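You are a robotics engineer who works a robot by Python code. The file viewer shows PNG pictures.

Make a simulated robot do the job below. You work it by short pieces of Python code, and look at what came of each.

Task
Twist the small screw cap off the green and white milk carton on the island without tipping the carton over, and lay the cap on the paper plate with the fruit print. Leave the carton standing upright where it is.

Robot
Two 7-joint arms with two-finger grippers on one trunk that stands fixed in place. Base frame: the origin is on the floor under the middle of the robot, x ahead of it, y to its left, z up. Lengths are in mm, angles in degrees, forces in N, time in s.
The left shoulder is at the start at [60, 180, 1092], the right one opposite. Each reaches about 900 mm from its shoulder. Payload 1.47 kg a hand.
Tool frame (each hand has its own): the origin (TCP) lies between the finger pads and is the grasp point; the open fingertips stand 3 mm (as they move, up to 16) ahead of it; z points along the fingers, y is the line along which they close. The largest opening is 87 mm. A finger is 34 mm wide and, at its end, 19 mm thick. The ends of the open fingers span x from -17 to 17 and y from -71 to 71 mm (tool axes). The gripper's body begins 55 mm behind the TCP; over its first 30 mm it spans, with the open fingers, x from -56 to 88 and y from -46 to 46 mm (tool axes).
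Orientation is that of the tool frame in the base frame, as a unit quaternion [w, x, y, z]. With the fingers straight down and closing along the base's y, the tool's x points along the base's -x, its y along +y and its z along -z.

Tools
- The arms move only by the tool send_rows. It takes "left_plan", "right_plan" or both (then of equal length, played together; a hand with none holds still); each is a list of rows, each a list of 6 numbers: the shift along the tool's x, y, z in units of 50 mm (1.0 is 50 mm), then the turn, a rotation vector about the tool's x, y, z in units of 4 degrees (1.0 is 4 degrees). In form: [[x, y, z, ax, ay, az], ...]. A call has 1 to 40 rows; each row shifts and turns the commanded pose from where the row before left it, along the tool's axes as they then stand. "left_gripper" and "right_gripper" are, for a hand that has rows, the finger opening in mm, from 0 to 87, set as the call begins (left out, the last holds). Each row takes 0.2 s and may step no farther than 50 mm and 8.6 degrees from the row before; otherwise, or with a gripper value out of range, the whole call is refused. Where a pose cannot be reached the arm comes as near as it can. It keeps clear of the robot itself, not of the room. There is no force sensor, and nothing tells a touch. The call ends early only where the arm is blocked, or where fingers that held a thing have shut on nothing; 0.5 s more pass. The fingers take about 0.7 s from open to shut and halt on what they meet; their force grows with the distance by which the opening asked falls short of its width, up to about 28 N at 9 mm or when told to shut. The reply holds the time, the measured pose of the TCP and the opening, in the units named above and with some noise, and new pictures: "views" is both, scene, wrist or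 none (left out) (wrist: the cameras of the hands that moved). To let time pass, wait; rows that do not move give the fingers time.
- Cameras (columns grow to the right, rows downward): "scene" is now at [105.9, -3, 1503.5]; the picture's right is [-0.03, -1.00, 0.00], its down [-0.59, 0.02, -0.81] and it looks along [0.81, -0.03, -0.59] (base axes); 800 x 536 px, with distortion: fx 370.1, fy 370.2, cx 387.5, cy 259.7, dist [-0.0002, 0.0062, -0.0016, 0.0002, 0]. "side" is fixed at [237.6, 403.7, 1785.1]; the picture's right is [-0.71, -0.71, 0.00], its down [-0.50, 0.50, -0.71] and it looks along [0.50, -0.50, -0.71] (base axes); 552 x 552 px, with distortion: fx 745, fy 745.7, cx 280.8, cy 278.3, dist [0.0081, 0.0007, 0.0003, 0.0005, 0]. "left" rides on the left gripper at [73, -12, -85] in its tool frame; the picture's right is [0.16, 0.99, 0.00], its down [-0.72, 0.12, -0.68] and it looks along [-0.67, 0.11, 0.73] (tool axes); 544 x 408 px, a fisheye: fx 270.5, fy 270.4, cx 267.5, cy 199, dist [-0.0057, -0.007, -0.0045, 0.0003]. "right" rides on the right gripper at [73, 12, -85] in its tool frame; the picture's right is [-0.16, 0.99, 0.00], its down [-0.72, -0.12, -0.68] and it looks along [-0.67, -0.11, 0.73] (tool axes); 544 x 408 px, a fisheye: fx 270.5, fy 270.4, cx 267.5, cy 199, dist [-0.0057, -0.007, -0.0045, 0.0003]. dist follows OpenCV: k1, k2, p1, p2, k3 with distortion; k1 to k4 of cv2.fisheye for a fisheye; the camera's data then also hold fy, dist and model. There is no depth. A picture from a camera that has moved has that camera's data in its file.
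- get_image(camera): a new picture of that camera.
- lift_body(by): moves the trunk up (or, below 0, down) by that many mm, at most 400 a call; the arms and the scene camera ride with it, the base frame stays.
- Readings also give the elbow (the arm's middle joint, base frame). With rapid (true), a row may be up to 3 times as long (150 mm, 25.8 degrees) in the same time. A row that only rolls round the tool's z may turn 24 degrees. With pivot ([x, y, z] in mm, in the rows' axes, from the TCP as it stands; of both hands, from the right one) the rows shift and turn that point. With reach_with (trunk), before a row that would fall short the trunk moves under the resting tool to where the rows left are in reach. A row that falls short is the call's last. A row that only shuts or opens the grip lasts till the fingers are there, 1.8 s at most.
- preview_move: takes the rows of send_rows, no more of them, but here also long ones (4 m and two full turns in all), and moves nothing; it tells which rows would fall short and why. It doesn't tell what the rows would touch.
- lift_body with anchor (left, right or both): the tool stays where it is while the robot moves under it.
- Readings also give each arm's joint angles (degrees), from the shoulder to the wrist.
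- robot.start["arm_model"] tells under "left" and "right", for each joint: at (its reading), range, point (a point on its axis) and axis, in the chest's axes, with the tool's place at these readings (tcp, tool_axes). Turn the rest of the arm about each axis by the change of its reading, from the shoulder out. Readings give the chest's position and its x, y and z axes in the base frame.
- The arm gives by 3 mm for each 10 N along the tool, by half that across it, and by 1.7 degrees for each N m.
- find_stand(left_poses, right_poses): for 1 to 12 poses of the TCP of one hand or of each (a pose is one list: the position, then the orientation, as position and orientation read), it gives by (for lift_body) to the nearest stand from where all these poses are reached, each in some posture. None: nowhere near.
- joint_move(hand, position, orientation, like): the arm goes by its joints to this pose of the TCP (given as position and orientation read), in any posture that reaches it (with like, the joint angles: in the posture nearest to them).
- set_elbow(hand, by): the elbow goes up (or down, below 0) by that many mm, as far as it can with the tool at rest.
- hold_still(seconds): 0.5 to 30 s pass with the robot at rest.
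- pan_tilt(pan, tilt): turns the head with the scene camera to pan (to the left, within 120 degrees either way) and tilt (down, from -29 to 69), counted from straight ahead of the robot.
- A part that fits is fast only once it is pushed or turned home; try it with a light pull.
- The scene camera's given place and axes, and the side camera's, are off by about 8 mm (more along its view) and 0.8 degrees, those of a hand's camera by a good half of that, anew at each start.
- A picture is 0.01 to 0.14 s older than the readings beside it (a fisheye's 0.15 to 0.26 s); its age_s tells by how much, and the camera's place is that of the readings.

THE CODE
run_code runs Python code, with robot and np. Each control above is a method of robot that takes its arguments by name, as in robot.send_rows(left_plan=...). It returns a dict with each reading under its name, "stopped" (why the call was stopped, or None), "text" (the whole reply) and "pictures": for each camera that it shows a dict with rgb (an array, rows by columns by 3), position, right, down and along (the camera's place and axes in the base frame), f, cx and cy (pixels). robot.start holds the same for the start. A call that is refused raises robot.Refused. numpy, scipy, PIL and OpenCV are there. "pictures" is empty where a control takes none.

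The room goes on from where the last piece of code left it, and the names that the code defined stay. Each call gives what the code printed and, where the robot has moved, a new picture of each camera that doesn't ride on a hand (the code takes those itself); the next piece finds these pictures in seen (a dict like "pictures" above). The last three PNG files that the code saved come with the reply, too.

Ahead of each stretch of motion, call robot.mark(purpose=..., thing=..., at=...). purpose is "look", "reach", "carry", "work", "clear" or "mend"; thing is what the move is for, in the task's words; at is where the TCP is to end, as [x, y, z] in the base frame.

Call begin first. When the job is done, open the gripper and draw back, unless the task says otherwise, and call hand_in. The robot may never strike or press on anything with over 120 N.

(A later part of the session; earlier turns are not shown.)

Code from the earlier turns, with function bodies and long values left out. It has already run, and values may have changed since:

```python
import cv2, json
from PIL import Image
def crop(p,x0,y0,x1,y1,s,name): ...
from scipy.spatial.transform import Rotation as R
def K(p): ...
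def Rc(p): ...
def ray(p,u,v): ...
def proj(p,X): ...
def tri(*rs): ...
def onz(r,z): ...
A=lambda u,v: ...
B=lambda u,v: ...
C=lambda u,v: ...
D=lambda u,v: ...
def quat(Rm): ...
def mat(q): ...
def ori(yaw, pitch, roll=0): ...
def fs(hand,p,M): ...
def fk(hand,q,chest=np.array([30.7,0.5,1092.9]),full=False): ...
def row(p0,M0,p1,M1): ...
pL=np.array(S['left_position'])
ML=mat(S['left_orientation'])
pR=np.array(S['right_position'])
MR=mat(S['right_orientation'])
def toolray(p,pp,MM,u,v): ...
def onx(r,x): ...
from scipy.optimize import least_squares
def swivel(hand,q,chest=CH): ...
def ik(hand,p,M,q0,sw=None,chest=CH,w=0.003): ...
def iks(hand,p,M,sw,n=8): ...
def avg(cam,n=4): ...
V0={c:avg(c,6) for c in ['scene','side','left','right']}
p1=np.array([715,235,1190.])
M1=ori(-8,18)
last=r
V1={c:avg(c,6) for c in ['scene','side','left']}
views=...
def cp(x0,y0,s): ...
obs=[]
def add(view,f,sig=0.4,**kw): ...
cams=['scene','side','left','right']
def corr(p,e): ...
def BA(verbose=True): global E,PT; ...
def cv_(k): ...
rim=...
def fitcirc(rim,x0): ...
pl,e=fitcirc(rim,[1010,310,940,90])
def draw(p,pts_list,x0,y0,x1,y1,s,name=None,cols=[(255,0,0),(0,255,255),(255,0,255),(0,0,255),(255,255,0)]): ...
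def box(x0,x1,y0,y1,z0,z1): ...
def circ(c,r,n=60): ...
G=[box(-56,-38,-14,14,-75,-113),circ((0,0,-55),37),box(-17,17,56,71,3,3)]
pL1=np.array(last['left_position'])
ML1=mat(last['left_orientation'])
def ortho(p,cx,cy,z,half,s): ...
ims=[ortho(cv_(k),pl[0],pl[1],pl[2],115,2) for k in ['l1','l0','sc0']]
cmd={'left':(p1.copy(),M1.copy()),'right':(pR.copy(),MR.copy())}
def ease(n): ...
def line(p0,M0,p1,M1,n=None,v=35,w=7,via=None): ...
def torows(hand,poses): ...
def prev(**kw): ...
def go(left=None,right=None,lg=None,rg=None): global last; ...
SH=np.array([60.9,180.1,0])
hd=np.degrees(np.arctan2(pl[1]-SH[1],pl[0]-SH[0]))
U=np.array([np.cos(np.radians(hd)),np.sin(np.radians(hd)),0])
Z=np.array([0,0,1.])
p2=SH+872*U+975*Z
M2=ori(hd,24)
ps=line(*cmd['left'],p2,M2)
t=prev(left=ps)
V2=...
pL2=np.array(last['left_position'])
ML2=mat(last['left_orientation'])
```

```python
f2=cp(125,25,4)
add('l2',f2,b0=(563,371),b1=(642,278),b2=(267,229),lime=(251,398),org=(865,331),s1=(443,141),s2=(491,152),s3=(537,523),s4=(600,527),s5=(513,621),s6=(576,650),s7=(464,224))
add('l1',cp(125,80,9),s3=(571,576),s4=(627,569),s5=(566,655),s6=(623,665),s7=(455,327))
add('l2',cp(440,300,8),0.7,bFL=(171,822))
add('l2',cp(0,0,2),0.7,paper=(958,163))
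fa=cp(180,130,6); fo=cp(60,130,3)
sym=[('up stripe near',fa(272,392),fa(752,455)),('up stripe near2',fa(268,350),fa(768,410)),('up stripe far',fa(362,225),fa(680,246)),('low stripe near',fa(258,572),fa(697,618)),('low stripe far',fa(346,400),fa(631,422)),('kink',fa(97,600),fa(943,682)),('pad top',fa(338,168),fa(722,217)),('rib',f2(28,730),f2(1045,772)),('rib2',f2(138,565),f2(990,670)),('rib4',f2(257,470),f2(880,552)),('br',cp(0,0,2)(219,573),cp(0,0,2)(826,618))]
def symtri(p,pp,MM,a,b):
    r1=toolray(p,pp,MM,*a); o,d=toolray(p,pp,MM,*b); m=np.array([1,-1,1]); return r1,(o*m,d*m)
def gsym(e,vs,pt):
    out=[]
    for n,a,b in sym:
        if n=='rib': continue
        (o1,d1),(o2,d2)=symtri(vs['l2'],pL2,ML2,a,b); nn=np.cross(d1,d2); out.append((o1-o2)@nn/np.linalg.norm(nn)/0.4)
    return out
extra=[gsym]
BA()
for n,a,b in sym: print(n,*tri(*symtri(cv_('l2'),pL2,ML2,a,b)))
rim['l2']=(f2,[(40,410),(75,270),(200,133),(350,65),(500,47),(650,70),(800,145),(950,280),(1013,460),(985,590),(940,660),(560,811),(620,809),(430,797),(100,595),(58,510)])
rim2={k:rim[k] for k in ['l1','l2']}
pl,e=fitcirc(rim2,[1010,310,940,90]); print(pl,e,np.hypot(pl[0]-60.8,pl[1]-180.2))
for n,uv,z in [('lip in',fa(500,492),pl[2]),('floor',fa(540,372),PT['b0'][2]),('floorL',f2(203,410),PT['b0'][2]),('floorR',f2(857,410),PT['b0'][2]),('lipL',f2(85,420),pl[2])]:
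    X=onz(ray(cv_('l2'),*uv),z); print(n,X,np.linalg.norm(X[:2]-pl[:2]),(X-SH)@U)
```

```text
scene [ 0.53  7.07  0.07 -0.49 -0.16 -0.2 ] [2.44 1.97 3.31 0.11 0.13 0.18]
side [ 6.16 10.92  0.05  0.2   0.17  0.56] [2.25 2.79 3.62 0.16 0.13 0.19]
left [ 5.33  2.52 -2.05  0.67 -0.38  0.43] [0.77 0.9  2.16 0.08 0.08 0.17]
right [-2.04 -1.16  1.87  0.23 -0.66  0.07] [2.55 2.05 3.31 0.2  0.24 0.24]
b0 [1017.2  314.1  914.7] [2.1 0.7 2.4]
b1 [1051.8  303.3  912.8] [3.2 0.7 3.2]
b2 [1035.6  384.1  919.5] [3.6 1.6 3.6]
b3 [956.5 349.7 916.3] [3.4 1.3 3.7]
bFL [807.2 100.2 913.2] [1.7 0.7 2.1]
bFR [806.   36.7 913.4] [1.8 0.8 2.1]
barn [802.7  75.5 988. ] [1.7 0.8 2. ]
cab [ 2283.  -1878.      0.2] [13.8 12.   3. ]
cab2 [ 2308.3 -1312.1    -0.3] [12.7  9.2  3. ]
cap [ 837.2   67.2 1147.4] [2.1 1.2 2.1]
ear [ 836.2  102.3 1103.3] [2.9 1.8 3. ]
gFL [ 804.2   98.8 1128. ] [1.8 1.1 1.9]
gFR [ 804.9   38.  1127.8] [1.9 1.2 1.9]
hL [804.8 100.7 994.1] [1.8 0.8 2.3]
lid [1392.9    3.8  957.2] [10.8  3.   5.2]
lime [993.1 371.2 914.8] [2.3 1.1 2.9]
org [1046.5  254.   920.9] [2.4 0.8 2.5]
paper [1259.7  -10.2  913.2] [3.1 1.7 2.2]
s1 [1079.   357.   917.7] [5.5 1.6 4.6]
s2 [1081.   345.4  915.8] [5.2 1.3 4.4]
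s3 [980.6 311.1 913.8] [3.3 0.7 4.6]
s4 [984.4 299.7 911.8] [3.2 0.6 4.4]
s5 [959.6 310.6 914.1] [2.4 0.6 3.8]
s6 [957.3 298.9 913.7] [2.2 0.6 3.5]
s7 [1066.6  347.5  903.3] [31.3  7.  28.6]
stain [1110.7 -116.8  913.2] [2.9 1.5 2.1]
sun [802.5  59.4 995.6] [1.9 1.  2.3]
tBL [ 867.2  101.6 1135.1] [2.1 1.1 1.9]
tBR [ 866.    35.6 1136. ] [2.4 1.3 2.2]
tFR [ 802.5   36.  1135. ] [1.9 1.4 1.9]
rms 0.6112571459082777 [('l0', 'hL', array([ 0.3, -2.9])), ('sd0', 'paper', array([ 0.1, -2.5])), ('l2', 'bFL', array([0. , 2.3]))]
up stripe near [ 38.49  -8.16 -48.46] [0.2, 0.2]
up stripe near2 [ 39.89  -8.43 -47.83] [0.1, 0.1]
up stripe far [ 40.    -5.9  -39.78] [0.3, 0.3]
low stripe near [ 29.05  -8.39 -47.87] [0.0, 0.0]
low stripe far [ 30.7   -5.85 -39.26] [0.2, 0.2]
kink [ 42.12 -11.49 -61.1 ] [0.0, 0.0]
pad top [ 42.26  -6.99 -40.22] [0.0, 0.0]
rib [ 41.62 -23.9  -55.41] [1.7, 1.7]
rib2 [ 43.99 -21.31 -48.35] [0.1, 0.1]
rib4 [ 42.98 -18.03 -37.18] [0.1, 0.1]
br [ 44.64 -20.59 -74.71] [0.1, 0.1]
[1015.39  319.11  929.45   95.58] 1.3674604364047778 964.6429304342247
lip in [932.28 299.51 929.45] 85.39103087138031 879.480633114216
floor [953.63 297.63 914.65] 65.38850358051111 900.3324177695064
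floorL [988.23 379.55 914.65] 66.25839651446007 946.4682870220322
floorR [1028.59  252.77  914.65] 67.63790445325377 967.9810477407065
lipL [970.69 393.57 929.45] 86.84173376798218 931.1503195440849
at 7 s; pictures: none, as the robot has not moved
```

```python
def corr(p,e):
    q=dict(p); Rm=Rc(p); U_,_,Vt=np.linalg.svd(Rm); Rm=U_@Vt
    q['position']=p['position']+Rm@e[:3]; Rn=Rm@R.from_rotvec(np.radians(e[3:6])).as_matrix()
    q['right'],q['down'],q['along']=Rn.T
    if len(e)>6: q['f']=p['f']*(1+e[6]/100); q['fy']=p['fy']*(1+e[6]/100); q['cx']=p['cx']+e[7]; q['cy']=p['cy']+e[8]
    return q
def BA(verbose=True,show=None):
    global E,PT,EV
    names=sorted({o[1] for o in obs}); X0=[]
    names=[n for n in names if sum(o[1]==n for o in obs)>1]
    ob=[o for o in obs if o[1] in names]
    for n in names: X0.append(PT[n] if n in PT else tri(*[ray(views[o[0]][1],*o[2]) for o in ob if o[1]==n])[0])
    vk=list(views); nv=6*len(vk)
    sg=np.r_[np.ravel([[5,5,8,.5,.5,.5,.4,1,1]]*2+[[2.5,2.5,4,.3,.3,.3,.4,1,1]]*2),np.tile([.5,.5,.5,.1,.1,.1],len(vk))]
    byv={v:[o for o in ob if o[0]==v] for v in vk}; ob=[o for v in vk for o in byv[v]]
    def un(x): return dict(zip(cams,x[:36].reshape(4,9))),dict(zip(vk,np.c_[x[36:36+nv].reshape(-1,6),np.zeros((len(vk),3))])),dict(zip(names,x[36+nv:].reshape(-1,3)))
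    def f(x):
        e,ev,pt=un(x)
        vs={k:corr(p,e[c]+ev[k]) for k,(c,p) in views.items()}
        r=[((proj(vs[v],[pt[o[1]] for o in l])-[o[2] for o in l])/np.array([[o[3]] for o in l])).ravel() for v,l in byv.items() if l]
        r.append(x[:36+nv]/sg)
        r.append([(pt['bFL'][2]-pt['bFR'][2])/.5,(pt['bFL'][2]-pt['stain'][2])/.5,(pt['bFL'][2]+1-pt['paper'][2])/2,(pt['b0'][2]-1.5-pt['bFL'][2])/1,pt['cab'][2]/3,pt['cab2'][2]/3,(pt['tBL'][2]-pt['tFR'][2])/.5,(pt['gFL'][2]-pt['gFR'][2])/.5])
        r.append([(pt[n][2]-pt['b0'][2])/.3 for n in ['b1','lime','s3','s4','s5','s6','s7']])
        r.append(((pt['gFL']+pt['gFR'])/2-(pt['bFL']+pt['bFR'])/2)[:2]/[1,.5])
        r.append(((pt['tBL']+pt['tFR'])/2-pt['cap'])[:2]/.7)
        for g in extra: r.append(g(e,vs,pt))
        return np.concatenate(r)
    s=least_squares(f,np.r_[np.zeros(36+nv),np.ravel(X0)],loss='soft_l1',f_scale=2,x_scale='jac',max_nfev=25)
    E,EV,PT=un(s.x)
    sd=un(np.sqrt(np.diag(np.linalg.inv(s.jac.T@s.jac))))
    if verbose:
        for c in cams: print(c,E[c],sd[0][c])
        for v in vk: print(v,EV[v][:6])
        for n in (show or names): print(n,PT[n].round(1),sd[2][n].round(1))
        res=s.fun[:2*len(ob)].reshape(-1,2); print('rms',res.std(),[(o[0],o[1],r_.round(1)) for o,r_ in zip(ob,res) if np.abs(r_).max()>2])
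def cv_(k): return corr(views[k][1],E[views[k][0]]+EV[k])
# nominal hand camera in the tool frame
def toolcam(lst):
    q=dict(lst[0][0]); q['position']=np.mean([M.T@(p['position']-t) for p,t,M in lst],0)
    for k in ['right','down','along']: q[k]=np.mean([M.T@p[k] for p,t,M in lst],0)
    return q
TL=toolcam([(V0['left'],pL,ML),(V1['left'],pL1,ML1),(V2['left'],pL2,ML2)]); print(TL['position'],TL['right'],TL['down'],TL['along'])
TL['position']=np.array([73.2,-12,-85.])
mm=np.array([1,-1,1])
def symp(e):
    c=corr(TL,e); out={}
    for n,a,b in sym:
        o,d=ray(c,*b); r1=ray(c,*a); r2=(o*mm,d*mm); nn=np.cross(r1[1],r2[1])
        out[n]=(tri(r1,r2)[0],(r1[0]-r2[0])@nn/np.linalg.norm(nn))
    return out
def gsym(e,vs,pt):
    s=symp(e['left'])
    return [v[1]/.4 for n,v in s.items() if n!='rib']+[(s['up stripe near2'][0][0]+s['low stripe near'][0][0])/4,(s['up stripe far'][0][0]+s['low stripe far'][0][0])/5,(s['kink'][0][0]-16)/2,(s['br'][0][0]-17)/2]
extra=[gsym]
BA(show=['b0','bFL','bFR','cap','tBL','tFR','s6','org','b2'])
for n,v in symp(E['left']).items(): print(n,v)
pl,e=fitcirc(rim,[1010,310,940,90]); print(pl,e,np.hypot(pl[0]-60.8,pl[1]-180.2))
pl,e=fitcirc(rim2,[1010,310,940,90]); print(pl,e,np.hypot(pl[0]-60.8,pl[1]-180.2))
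```

```text
[ 74.25 -11.15 -85.04] [0.16 0.99 0.  ] [-0.72  0.12 -0.68] [-0.67  0.11  0.73]
scene [ 1.12  3.43  0.37 -0.53 -0.21 -0.42 -0.04  0.38 -0.22] [2.3  2.42 4.58 0.21 0.19 0.17 0.33 0.96 0.98]
side [ 2.08  8.39 -3.38  0.18  0.2   0.22 -0.04 -0.05  0.12] [2.4  2.75 4.93 0.18 0.18 0.19 0.35 0.99 0.99]
left [ 2.47 -0.67 -1.06  0.35 -0.07  0.15 -0.06  0.42  0.24] [0.25 1.21 2.83 0.19 0.18 0.12 0.27 0.82 0.85]
right [-1.54 -0.13  2.15  0.09 -0.36  0.09  0.15  0.79  0.16] [2.41 2.1  3.48 0.23 0.27 0.24 0.38 1.   0.89]
sc0 [ 0.01  0.03  0.   -0.02 -0.01 -0.02]
sd0 [ 0.02  0.06 -0.01  0.01  0.01  0.01]
l0 [ 0.11  0.01 -0.07 -0.02  0.07 -0.03]
r0 [-0.06 -0.01  0.03  0.01 -0.03  0.01]
l1 [-0.23 -0.46  0.06  0.1  -0.12 -0.03]
l2 [ 0.18  0.38 -0.03 -0.04  0.04  0.09]
b0 [1018.3  316.4  914.5] [2.2 0.7 2.6]
bFL [809.7 101.7 913.4] [1.8 0.8 2.5]
bFR [809.1  38.  913.5] [1.9 0.9 2.5]
cap [ 840.9   69.7 1148.2] [2.1 1.  2.4]
tBL [ 872.8  103.4 1134.1] [2.2 0.9 2.4]
tFR [ 808.3   36.6 1134. ] [2.1 1.2 2.4]
s6 [958.2 301.2 914.5] [2.  0.6 2.6]
org [1047.5  256.5  921.2] [2.7 0.8 2.9]
b2 [1037.1  386.5  918.4] [3.9 1.7 3.9]
rms 0.5062111644332342 [('sd0', 'paper', array([ 0.6, -2.3]))]
up stripe near (array([  7.01, -15.24, -11.17]), np.float64(0.47912413833855716))
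up stripe near2 (array([  9.54, -15.76,  -9.88]), np.float64(0.06302283385017488))
up stripe far (array([  9.74, -11.02,   5.07]), np.float64(-1.3154275486811542))
low stripe near (array([ -9.57, -15.47, -11.08]), np.float64(-0.013712977697168758))
low stripe far (array([ -6.67, -10.8 ,   4.9 ]), np.float64(-0.8253552069600629))
kink (array([ 13.65, -21.56, -34.51]), np.float64(-0.12325362960723067))
pad top (array([ 13.76, -13.09,   4.57]), np.float64(-0.034261487467998834))
rib (array([ 13.73, -44.05, -24.9 ]), np.float64(-6.563352530895096))
rib2 (array([ 17.28, -39.8 , -10.89]), np.float64(0.01453766971703503))
rib4 (array([ 15.24, -33.69,  10.01]), np.float64(0.011570166160249418))
br (array([ 18.83, -38.4 , -60.12]), np.float64(0.3552985193588054))
[1017.01  321.6   929.32   95.57] 1.3813526900579294 966.6116421039604
[1016.59  321.32  929.14   95.12] 1.1357793828025906 966.1486585607512
at 7 s; pictures: none, as the robot has not moved
```

```python
def toolview(rgb,x,s=6,cam=None):
    c=cam or corr(TL,E['left']); ys=np.arange(-85,85,1/s); zs=np.arange(25,-75,-1/s)
    ZZ,YY=np.meshgrid(zs,ys,indexing='ij')
    uv=proj(c,np.c_[np.full(ZZ.size,x),YY.ravel(),ZZ.ravel()]).reshape(*ZZ.shape,2).astype(np.float32)
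    im=cv2.remap(rgb,uv[...,0],uv[...,1],cv2.INTER_CUBIC)
    for y in range(-80,81,10):
        for z in range(-70,21,10):
            cv2.circle(im,((y+85)*s,(25-z)*s),3 if y==0 or z==0 else 1,(0,255,255),-1)
    return im
Image.fromarray(np.vstack([toolview(V1['left']['rgb'],14),toolview(V2['left']['rgb'],14)])).save('a.png')
```

```text
at 7 s; pictures: a.png
```

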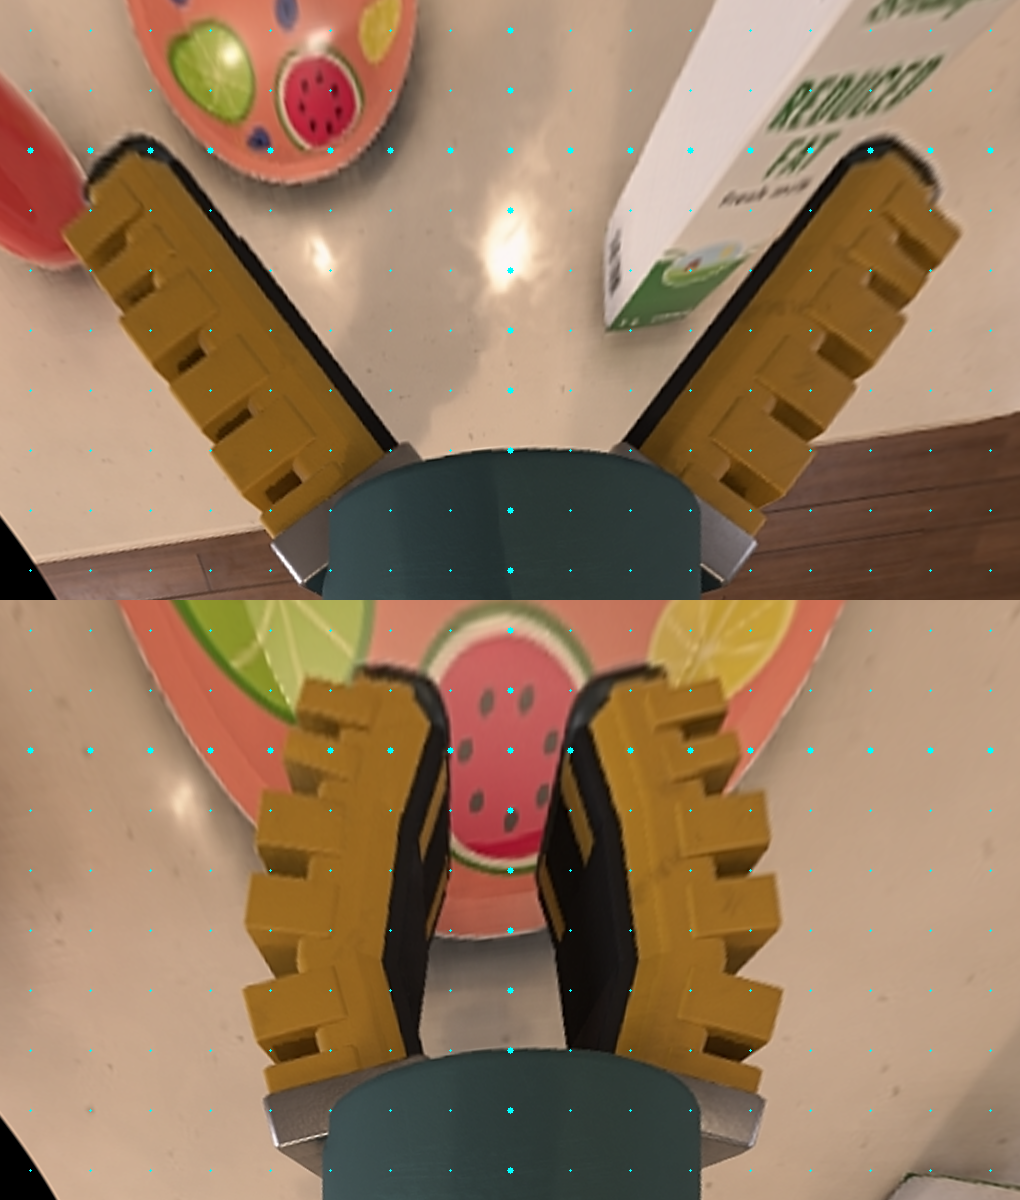

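```python
hd=np.degrees(np.arctan2(pl[1]-SH[1],pl[0]-SH[0])); U=np.array([np.cos(np.radians(hd)),np.sin(np.radians(hd)),0]); pl0=pl.copy()
hook=np.array([-14.3,31,11.3])
v=ori(0,23,8)@(hook+[0,0,192.4]); M3=ori(hd-np.degrees(np.arctan2(v[1],v[0])),23,8)
def hookpose(zh,zs,d=703.3):
    zw=zh-(M3@(hook+[0,0,192.4]))[2]
    W=SH+np.sqrt(d*d-(zw-zs)**2)*U+zw*Z
    return W+M3@[0,0,192.4]
p3=hookpose(928,1033.5); print(p3,(p3+M3@hook-SH)@U,'box z',[(p3+M3@[-56,y,-63])[2] for y in (-13,13)])
robot.mark(purpose='reach',thing='near rim of the paper plate',at=p3.tolist())
r=robot.lift_body(by=-60,anchor='left'); print(r['text']); last=r
```

```text
[925.54 336.02 949.42] 885.8030280458719 box z [np.float64(924.6566498047526), np.float64(921.3258024172547)]
t: 8.4
left_position: [922.9, 307.8, 975.1]
left_orientation: [-0.04, 0.836, 0.062, 0.544]
left_grip_width: 21.1
left_joint angles: [20.7, 81.0, 72.3, 29.3, 60.8, -29.8, 32.1]
left_elbow: [411.3, 284.4, 1039.9]
right_position: [520.2, -149.6, 1252.9]
right_orientation: [0.0, 0.0, 1.0, 0.001]
right_grip_width: 86.8
right_joint angles: [-35.6, 20.2, -22.4, 69.2, -11.9, 96.8, 13.1]
right_elbow: [197.3, -215.2, 1368.5]
trunk travel left (down, up): [-32.0, 198.0]
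chest position: [30.1, 1.2, 1031.3]
chest axes: [[1.0, 0.0, -0.0002], [0.0, 1.0, 0.0], [0.0002, 0.0, 1.0]]
head pan, tilt: [-1.8, 36.0]
at 8 s; pictures: scene, side
```

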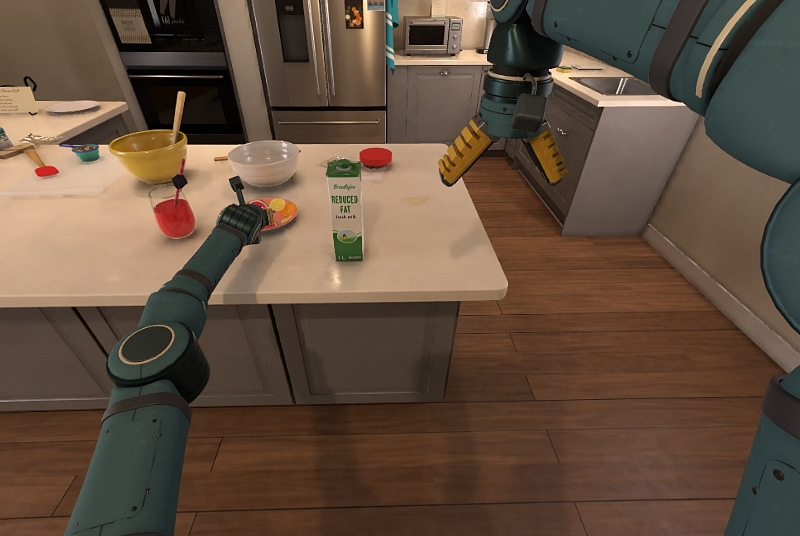

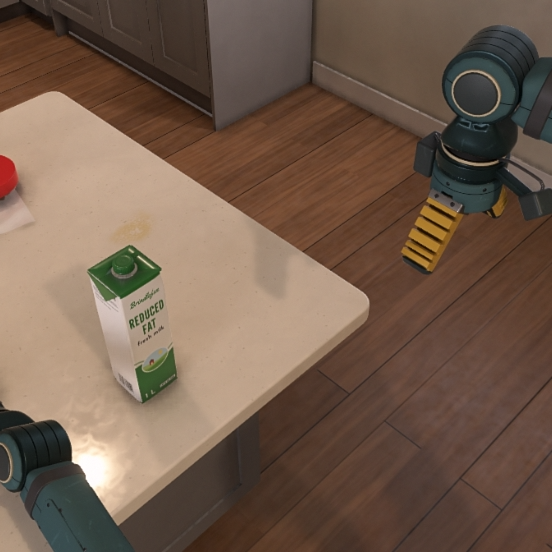

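```python
sc_before=avg('scene',6)
p3=hookpose(928,1031.5,703.0)
ps=line(*cmd['left'],p3,M3,n=6,via=p3+[0,0,22])
print(prev(left=ps))
go(left=ps)
V3={c:avg(c,6) for c in ['scene','left']}; pL3=np.array(last['left_position']);ML3=mat(last['left_orientation'])
c3=corr(V3['left'],E['left'])
draw(c3,[circ(pl[:3],pl[3]),circ([pl[0],pl[1],914.5],66)],0,0,544,408,2,'a.png')
Image.fromarray(np.hstack([draw(x,[],215,170,315,250,6) for x in (sc_before,V3['scene'])])).save('b.png')
```

```text
every row is in reach
left t 10.1 pos [925.7, 336.8, 949.2] err [ 0.43  0.82 -0.22] rot [ 0.02 -0.24  0.29] grip 21.1 q [16.2, 84.4, 67.5, 18.0, 54.6, -28.1, 34.5]
at 10 s; pictures: scene, side, a.png, b.png
```

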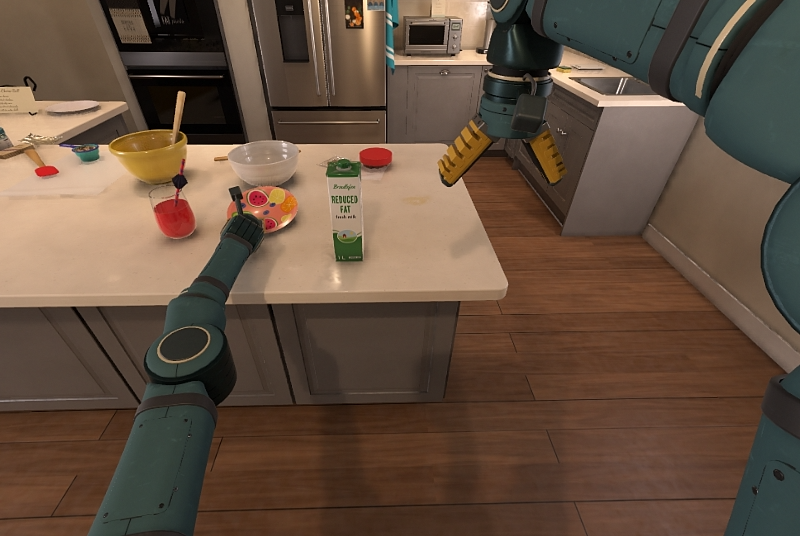

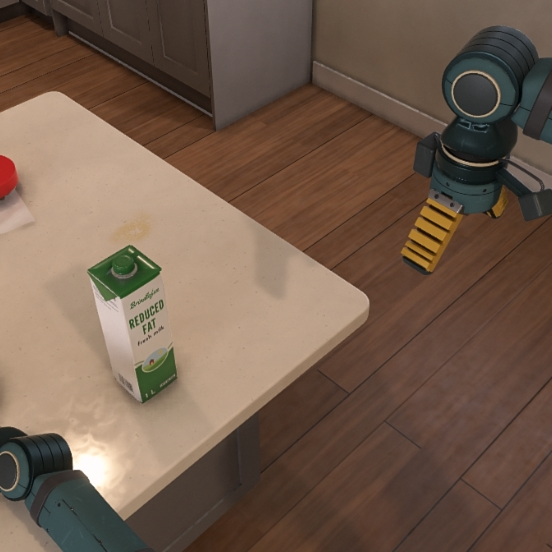

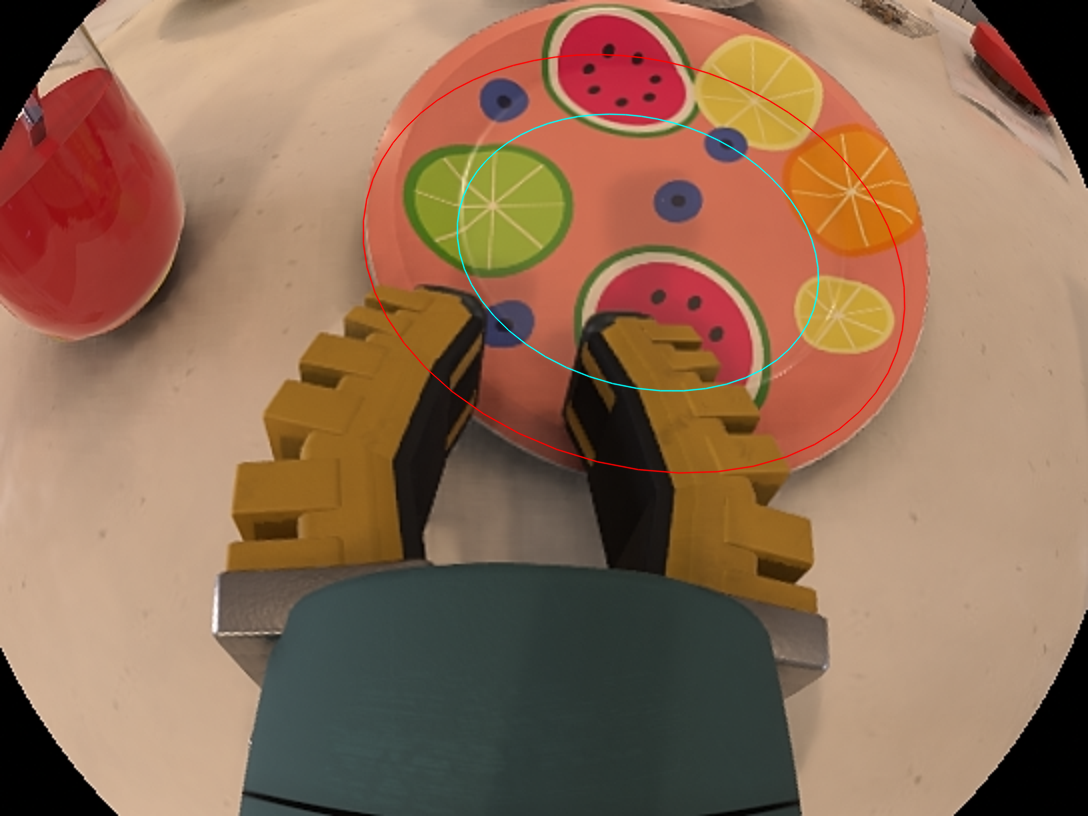

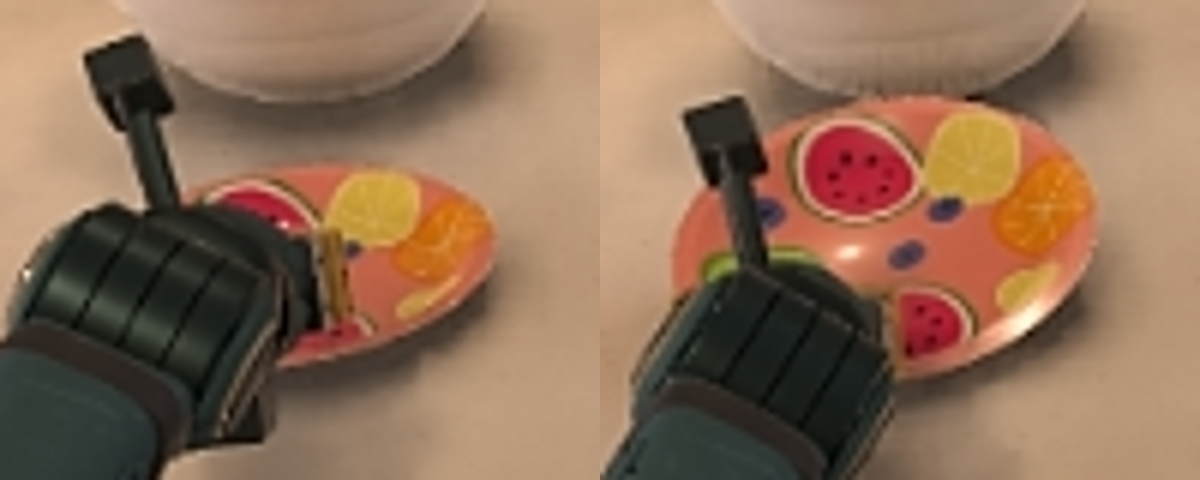

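```python
PP={n:PT[n].copy() for n in ['b0','b1','b2','b3','lime','org','s1','s2','s3','s4','s5','s6','s7']}
def platepose(ob,flat=False):
    c0=np.array([pl0[0],pl0[1],914.5])
    def f(x):
        Rm=R.from_rotvec(np.radians(x[3:])).as_matrix()
        r=[proj(c,c0+x[:3]+Rm@(PP[n]-c0))[0]-uv for c,n,uv in ob]
        if flat: r.append(x[2:5]*20)
        return np.concatenate(r)
    s=least_squares(f,np.zeros(6)); return s.x,s.fun.std()
g=cp(0,0,2)
print(platepose([(c3,n,np.array(g(*uv))) for n,uv in dict(b0=(678,201),b1=(726,144),b2=(503,101),lime=(492,206),org=(851,191),s1=(608,50),s2=(637,58),s3=(658,297),s4=(694,303),s7=(621,102)).items()]))
```

```text
(array([ -0.43,  -3.54,  12.79,   1.57, -13.11,  -2.55]), np.float64(0.16665750160952034))
at 10 s; pictures: none, as the robot has not moved
```

```python
p4=p3-44*U+2*Z
robot.mark(purpose='work',thing='paper plate, drawn a little nearer into reach',at=p4.tolist())
ps=line(*cmd['left'],p4,M3,n=8,via=p3-16*U+2*Z)
go(left=ps)
V4={c:avg(c,4) for c in ['scene','left']}
c4=corr(V4['left'],E['left'])
_=draw(c4,[circ(pl[:3]-44*U,pl[3]),circ(np.array([pl[0],pl[1],914.5])-44*U,66)],0,0,544,408,2,'a.png')
```

```text
left t 12.2 pos [880.1, 328.1, 951.7] err [-1.64 -1.45  0.28] rot [ 0.03 -0.3   0.3 ] grip 21.1 q [31.0, 75.5, 64.0, 53.6, 38.4, -39.8, 61.1]
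at 12 s; pictures: scene, side, a.png
```

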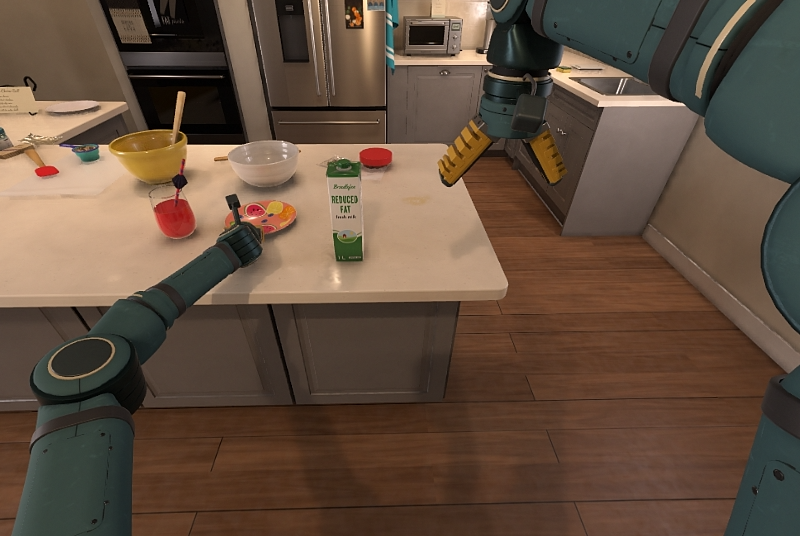

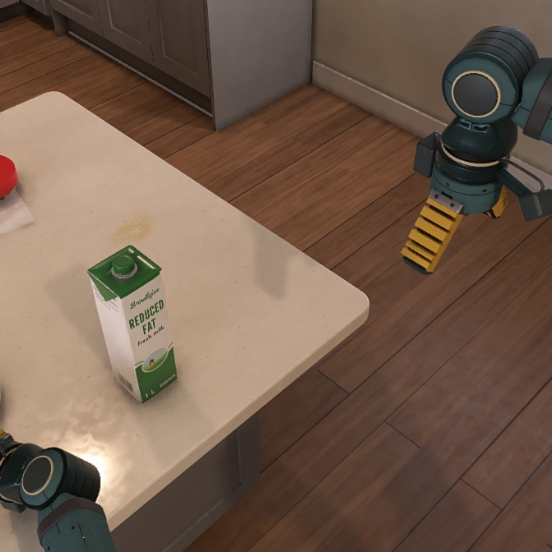

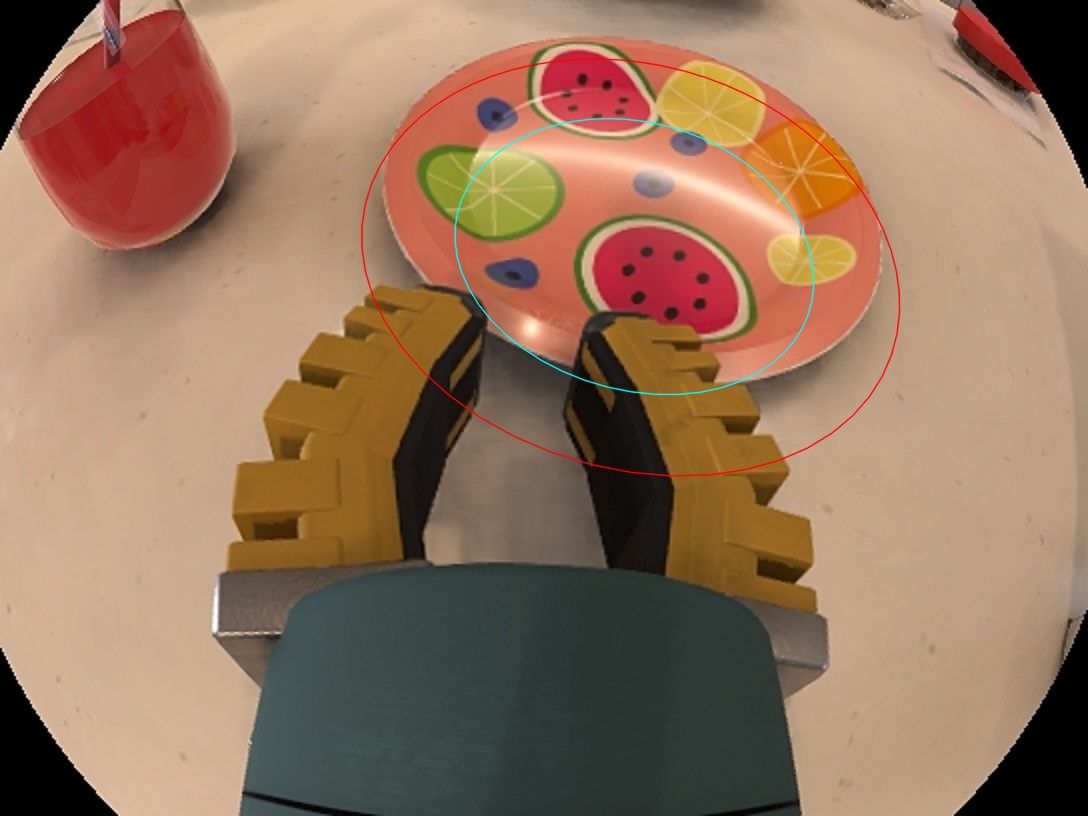

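```python
x4,e=platepose([(c4,n,np.array(g(*uv))) for n,uv in dict(b0=(653.5,183),b1=(689,143),b2=(496,115),b3=(513,275),lime=(493.5,190),org=(800,171),s1=(582,79),s2=(607,85),s3=(646.5,251.5),s4=(679.5,255.5),s5=(638.5,298),s6=(671,313),s7=(597,116)).items()]); print(x4,e)
```

```text
[-20.47  -1.21  -0.12  -0.4    0.32   1.57] 0.583012681029496
at 12 s; pictures: none, as the robot has not moved
```

```python
pc=pl0[:2]+x4[:2]; SH=np.array([60.5,180.5,0])
hd=np.degrees(np.arctan2(pc[1]-SH[1],pc[0]-SH[0])); U=np.array([np.cos(np.radians(hd)),np.sin(np.radians(hd)),0])
hook=np.array([-17,33,9.])
v=ori(0,28,8)@(hook+[0,0,192.4]); M3=ori(hd-np.degrees(np.arctan2(v[1],v[0])),28,8)
p5=hookpose(925.5,1031.5,703.0); print(p5,(p5+M3@hook-SH)@U,np.linalg.norm(pc-SH[:2]),'box z',[(p5+M3@[-56,y,-63])[2] for y in (-13,13)])
def bez(pts,M0,M1,n):
    rv=R.from_matrix(M0.T@M1).as_rotvec(); out=[]
    for s in ease(n):
        a=np.array(pts,float)
        while len(a)>1: a=a[:-1]*(1-s)+a[1:]*s
        out.append((a[0],M0@R.from_rotvec(rv*s).as_matrix()))
    return out
ps=bez([p4,p4+24*Z,p5+22*Z,p5],cmd['left'][1],M3,8)
print([(round((p+M@hook-SH)@U),round((p+M@hook)[2])) for p,M in ps])
print(prev(left=ps))
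robot.mark(purpose='mend',thing='near rim of the paper plate',at=p5.tolist())
go(left=ps)
V5={c:avg(c,3) for c in ['left']}
p6=p5-22.5*U
robot.mark(purpose='work',thing='paper plate, drawn a little nearer into reach',at=p6.tolist())
if not last['stopped']: go(left=line(*cmd['left'],p6,M3,n=5))
V6={c:avg(c,4) for c in ['scene','left']}
c6=corr(V6['left'],E['left'])
_=draw(c6,[circ(pl[:3]-44*U,pl[3])],0,0,544,408,2,'a.png')
_=draw(corr(V5['left'],E['left']),[circ([*pc,pl[2]],pl[3])],0,0,544,408,2,'b.png')
```

```text
[916.65 338.79 948.64] 873.4430113952956 945.9791346586838 box z [np.float64(930.8547125311838), np.float64(927.6597661146154)]
[(839, 932), (841, 938), (848, 943), (856, 944), (865, 941), (871, 935), (873, 929), (873, 926)]
every row is in reach
left t 14.2 pos [915.3, 337.1, 949.1] err [-1.35 -1.69  0.46] rot [ 0.15 -0.24 -0.23] grip 21.1 q [17.4, 82.4, 66.8, 21.7, 59.4, -34.2, 32.2]
left t 15.7 pos [893.4, 334.6, 949.4] err [-0.99 -0.87  0.76] rot [ 0.15 -0.24 -0.23] grip 21.1 q [26.2, 76.9, 63.6, 42.8, 51.0, -39.3, 48.6]
at 16 s; pictures: scene, side, a.png, b.png
```

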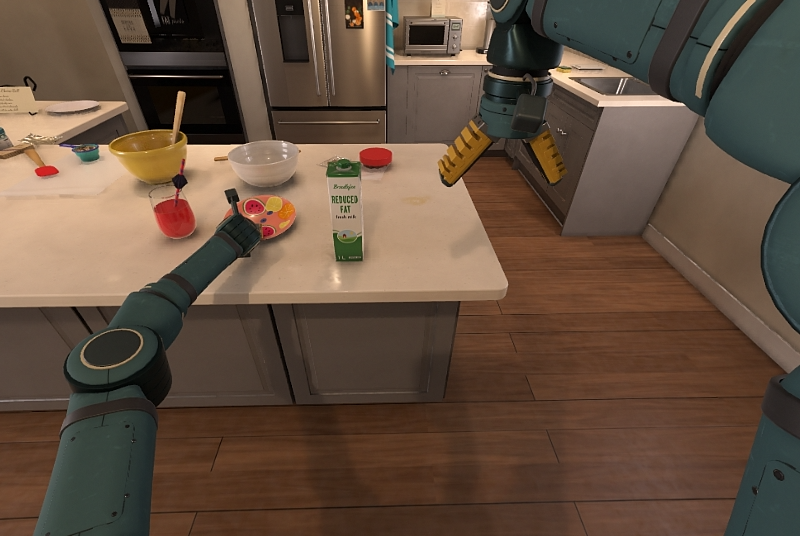

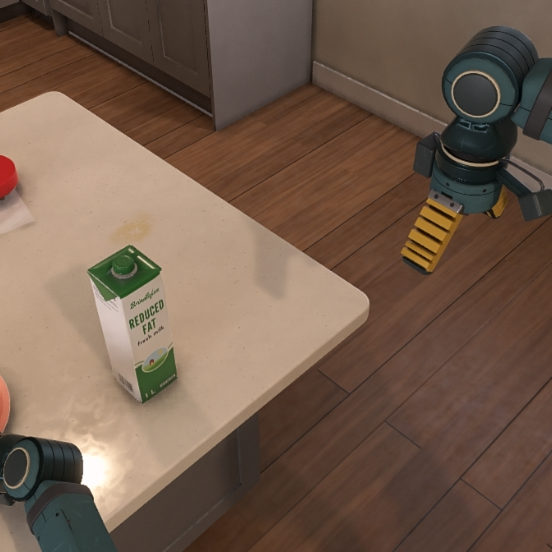

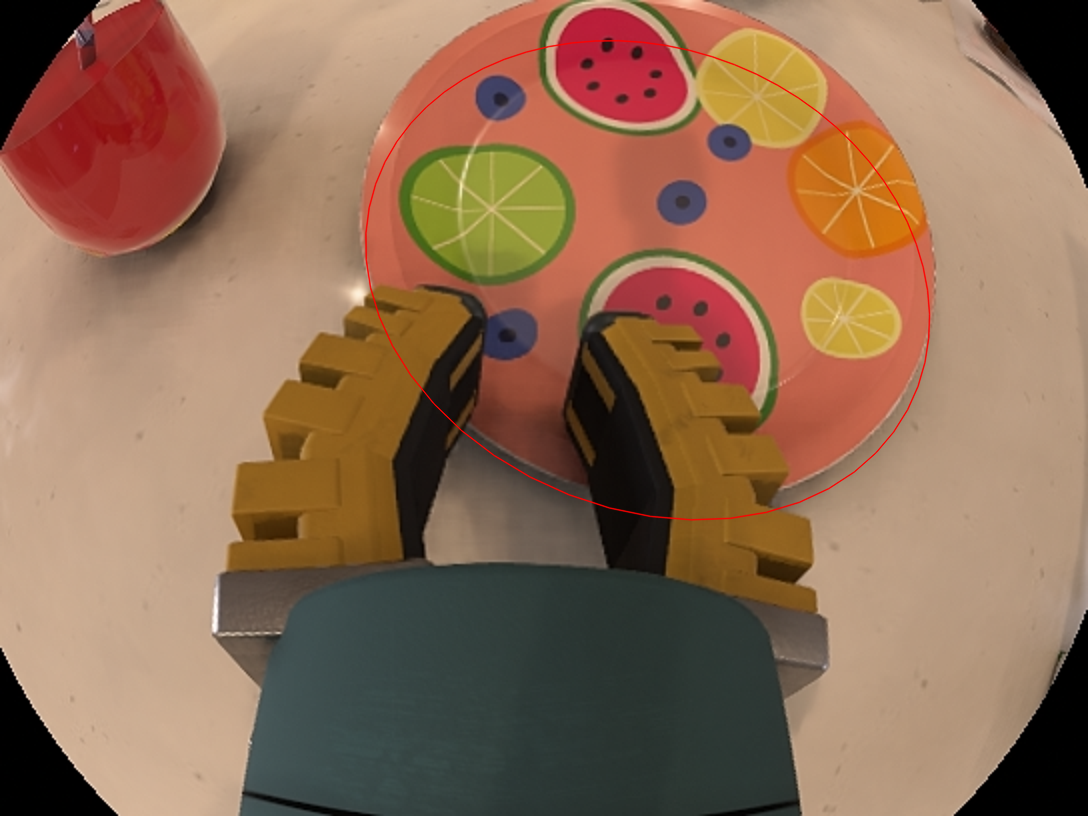

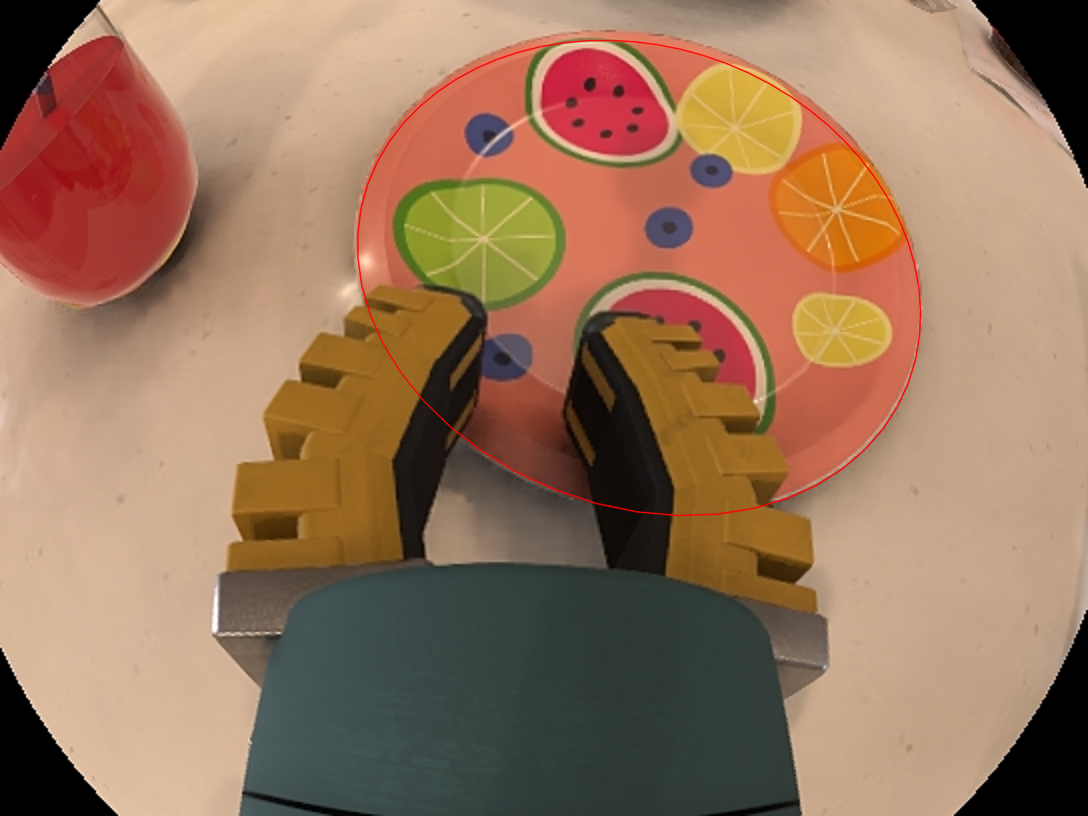

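```python
c5=corr(V5['left'],E['left'])
x5,e=platepose([(c5,n,np.array(g(*uv))) for n,uv in dict(b0=(669,227.5),b1=(711.5,170.5),b2=(488,135.5),b3=(502,358),lime=(483,239),org=(837,209),s1=(589.5,84),s2=(618,91),s7=(606,134)).items()]); print(x5,e)
x6,e=platepose([(c6,n,np.array(g(*uv))) for n,uv in dict(b0=(682,202),b1=(730,142),b2=(500.5,99),b3=(507.5,335),lime=(491.5,208),org=(856,190),s1=(607,45),s2=(636.5,52.5),s3=(663.5,302.5),s4=(700.5,308.5),s7=(622,98.5)).items()]); print(x6,e)
for x in (x5,x6):
    t=np.radians(np.hypot(x[3],x[4])); d=x[:2]+66*(1-np.cos(t))*U[:2]; print(d,np.linalg.norm(d))
```

```text
[-21.51   0.28   1.71  -1.06  -2.78   1.07] 0.8185239259889102
[-39.46  -3.41  10.31   0.74  -9.38  -0.61] 0.9572398438468498
[-21.42   0.3 ] 21.41938386543375
[-38.58  -3.28] 38.71783880233972
at 16 s; pictures: none, as the robot has not moved
```

```python
p7=p6-5.5*U; p8=p7+30*Z
robot.mark(purpose='clear',thing='paper plate',at=(p8+140*Z).tolist())
go(left=[(p6-2.5*U,M3),(p7,M3),(p7+3*Z,M3),(p7+10*Z,M3),(p7+20*Z,M3),(p8,M3)])
V7={c:avg(c,3) for c in ['left']}
r=robot.lift_body(by=140); print(r['text']); last=r
for h in cmd: cmd[h]=(np.array(r[h+'_position']),mat(r[h+'_orientation']))
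V8={c:avg(c,6) for c in ['scene','side','left']}
_=draw(corr(V7['left'],E['left']),[circ(pl[:3]-44*U,pl[3])],0,0,544,408,2,'a.png')
_=draw(corr(V8['left'],E['left']),[circ(pl[:3]-44*U,pl[3])],0,0,544,408,2,'b.png')
CH=np.array(r['chest position'])
q0=np.array(r['right_joint angles'])
MRg=ori(0,0,180); pR1=np.array([735,68,1045.])
for sw in [20,45,70]:
    q,e=ik('right',pR1,MRg,np.array([-5,72,27,72,13,-58,-53.]),sw,CH); print(sw,q,e)
    for s in np.linspace(0,1,9):
        X,M,pts=fk('right',q0+s*(q-q0),CH,full=True); print(X.round(),pts[3].round(),(X+M@[88,12,-80]).round())
```

```text
left t 17.4 pos [886.7, 334.4, 980.5] err [-2.25 -0.26  1.86] rot [ 0.08 -0.2  -0.14] grip 21.1 q [26.6, 73.9, 64.2, 45.3, 53.2, -41.6, 47.6]
t: 19.7
left_position: [888.6, 334.7, 1117.7]
left_orientation: [-0.119, 0.852, 0.078, 0.503]
left_grip_width: 21.1
left_joint angles: [26.7, 74.1, 64.3, 45.4, 52.9, -41.6, 47.8]
left_elbow: [392.5, 330.9, 1209.9]
right_position: [521.4, -149.1, 1391.2]
right_orientation: [0.0, 0.0, 1.0, 0.001]
right_grip_width: 86.8
right_joint angles: [-35.5, 20.3, -22.4, 69.4, -11.9, 96.6, 13.2]
right_elbow: [199.5, -216.6, 1509.0]
trunk travel left (down, up): [-172.0, 58.0]
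chest position: [29.3, 0.1, 1172.9]
chest axes: [[1.0, 0.0, -0.0004], [0.0, 1.0, 0.0], [0.0004, 0.0, 1.0]]
head pan, tilt: [-1.8, 36.0]
20 [-20.73  69.82   0.85  87.5   22.56 -69.18 -29.3 ] 0.00010148659615235843
[ 520. -149. 1392.] [ 197. -217. 1510.] [ 432. -137. 1472.]
[ 591.  -84. 1340.] [ 228. -195. 1497.] [ 488.  -93. 1400.]
[ 650.  -22. 1290.] [ 258. -174. 1480.] [ 539.  -46. 1327.]
[ 697.   32. 1245.] [ 286. -156. 1459.] [ 583.   -1. 1255.]
[ 732.   72. 1203.] [ 313. -139. 1434.] [ 618.   39. 1187.]
[ 755.   96. 1163.] [ 337. -124. 1405.] [ 645.   70. 1123.]
[ 764.  101. 1123.] [ 358. -112. 1373.] [ 661.   88. 1064.]
[ 758.   90. 1083.] [ 376. -101. 1338.] [ 665.   91. 1008.]
[ 735.   68. 1045.] [ 391.  -92. 1301.] [655.  80. 957.]
45 [ -3.72  73.56  25.01  87.49  10.67 -74.32 -47.29] 7.763474866729874e-05
[ 520. -149. 1392.] [ 197. -217. 1510.] [ 432. -137. 1472.]
[ 595.  -82. 1333.] [ 233. -197. 1495.] [ 493.  -96. 1393.]
[ 656.  -17. 1277.] [ 268. -181. 1473.] [ 547.  -52. 1312.]
[ 702.   42. 1226.] [ 302. -170. 1446.] [ 593.   -7. 1233.]
[ 733.   86. 1182.] [ 334. -163. 1414.] [ 627.   35. 1161.]
[ 753.  111. 1145.] [ 361. -159. 1378.] [ 652.   68. 1098.]
[ 761.  116. 1111.] [ 385. -159. 1339.] [ 666.   88. 1044.]
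[ 756.  100. 1078.] [ 403. -162. 1297.] [668.  92. 998.]
[ 735.   68. 1045.] [ 416. -167. 1252.] [655.  80. 957.]
70 [  9.98  83.29  46.55  87.49  -2.11 -75.66 -65.7 ] 9.134220374621309e-05
[ 520. -149. 1392.] [ 197. -217. 1510.] [ 432. -137. 1472.]
[ 599.  -77. 1321.] [ 241. -196. 1490.] [ 498.  -95. 1382.]
[ 659.   -4. 1251.] [ 284. -182. 1462.] [ 555.  -51. 1287.]
[ 698.   62. 1188.] [ 324. -176. 1426.] [ 599.   -4. 1196.]
[ 722.  114. 1139.] [ 359. -176. 1383.] [ 629.   43. 1117.]
[ 737.  144. 1106.] [ 387. -181. 1336.] [ 648.   81. 1056.]
[ 745.  146. 1084.] [ 408. -192. 1284.] [ 660.  103. 1012.]
[ 746.  119. 1066.] [ 420. -205. 1231.] [663. 103. 982.]
[ 735.   68. 1045.] [ 423. -220. 1176.] [655.  80. 957.]
at 20 s; pictures: scene, side, a.png, b.png
```

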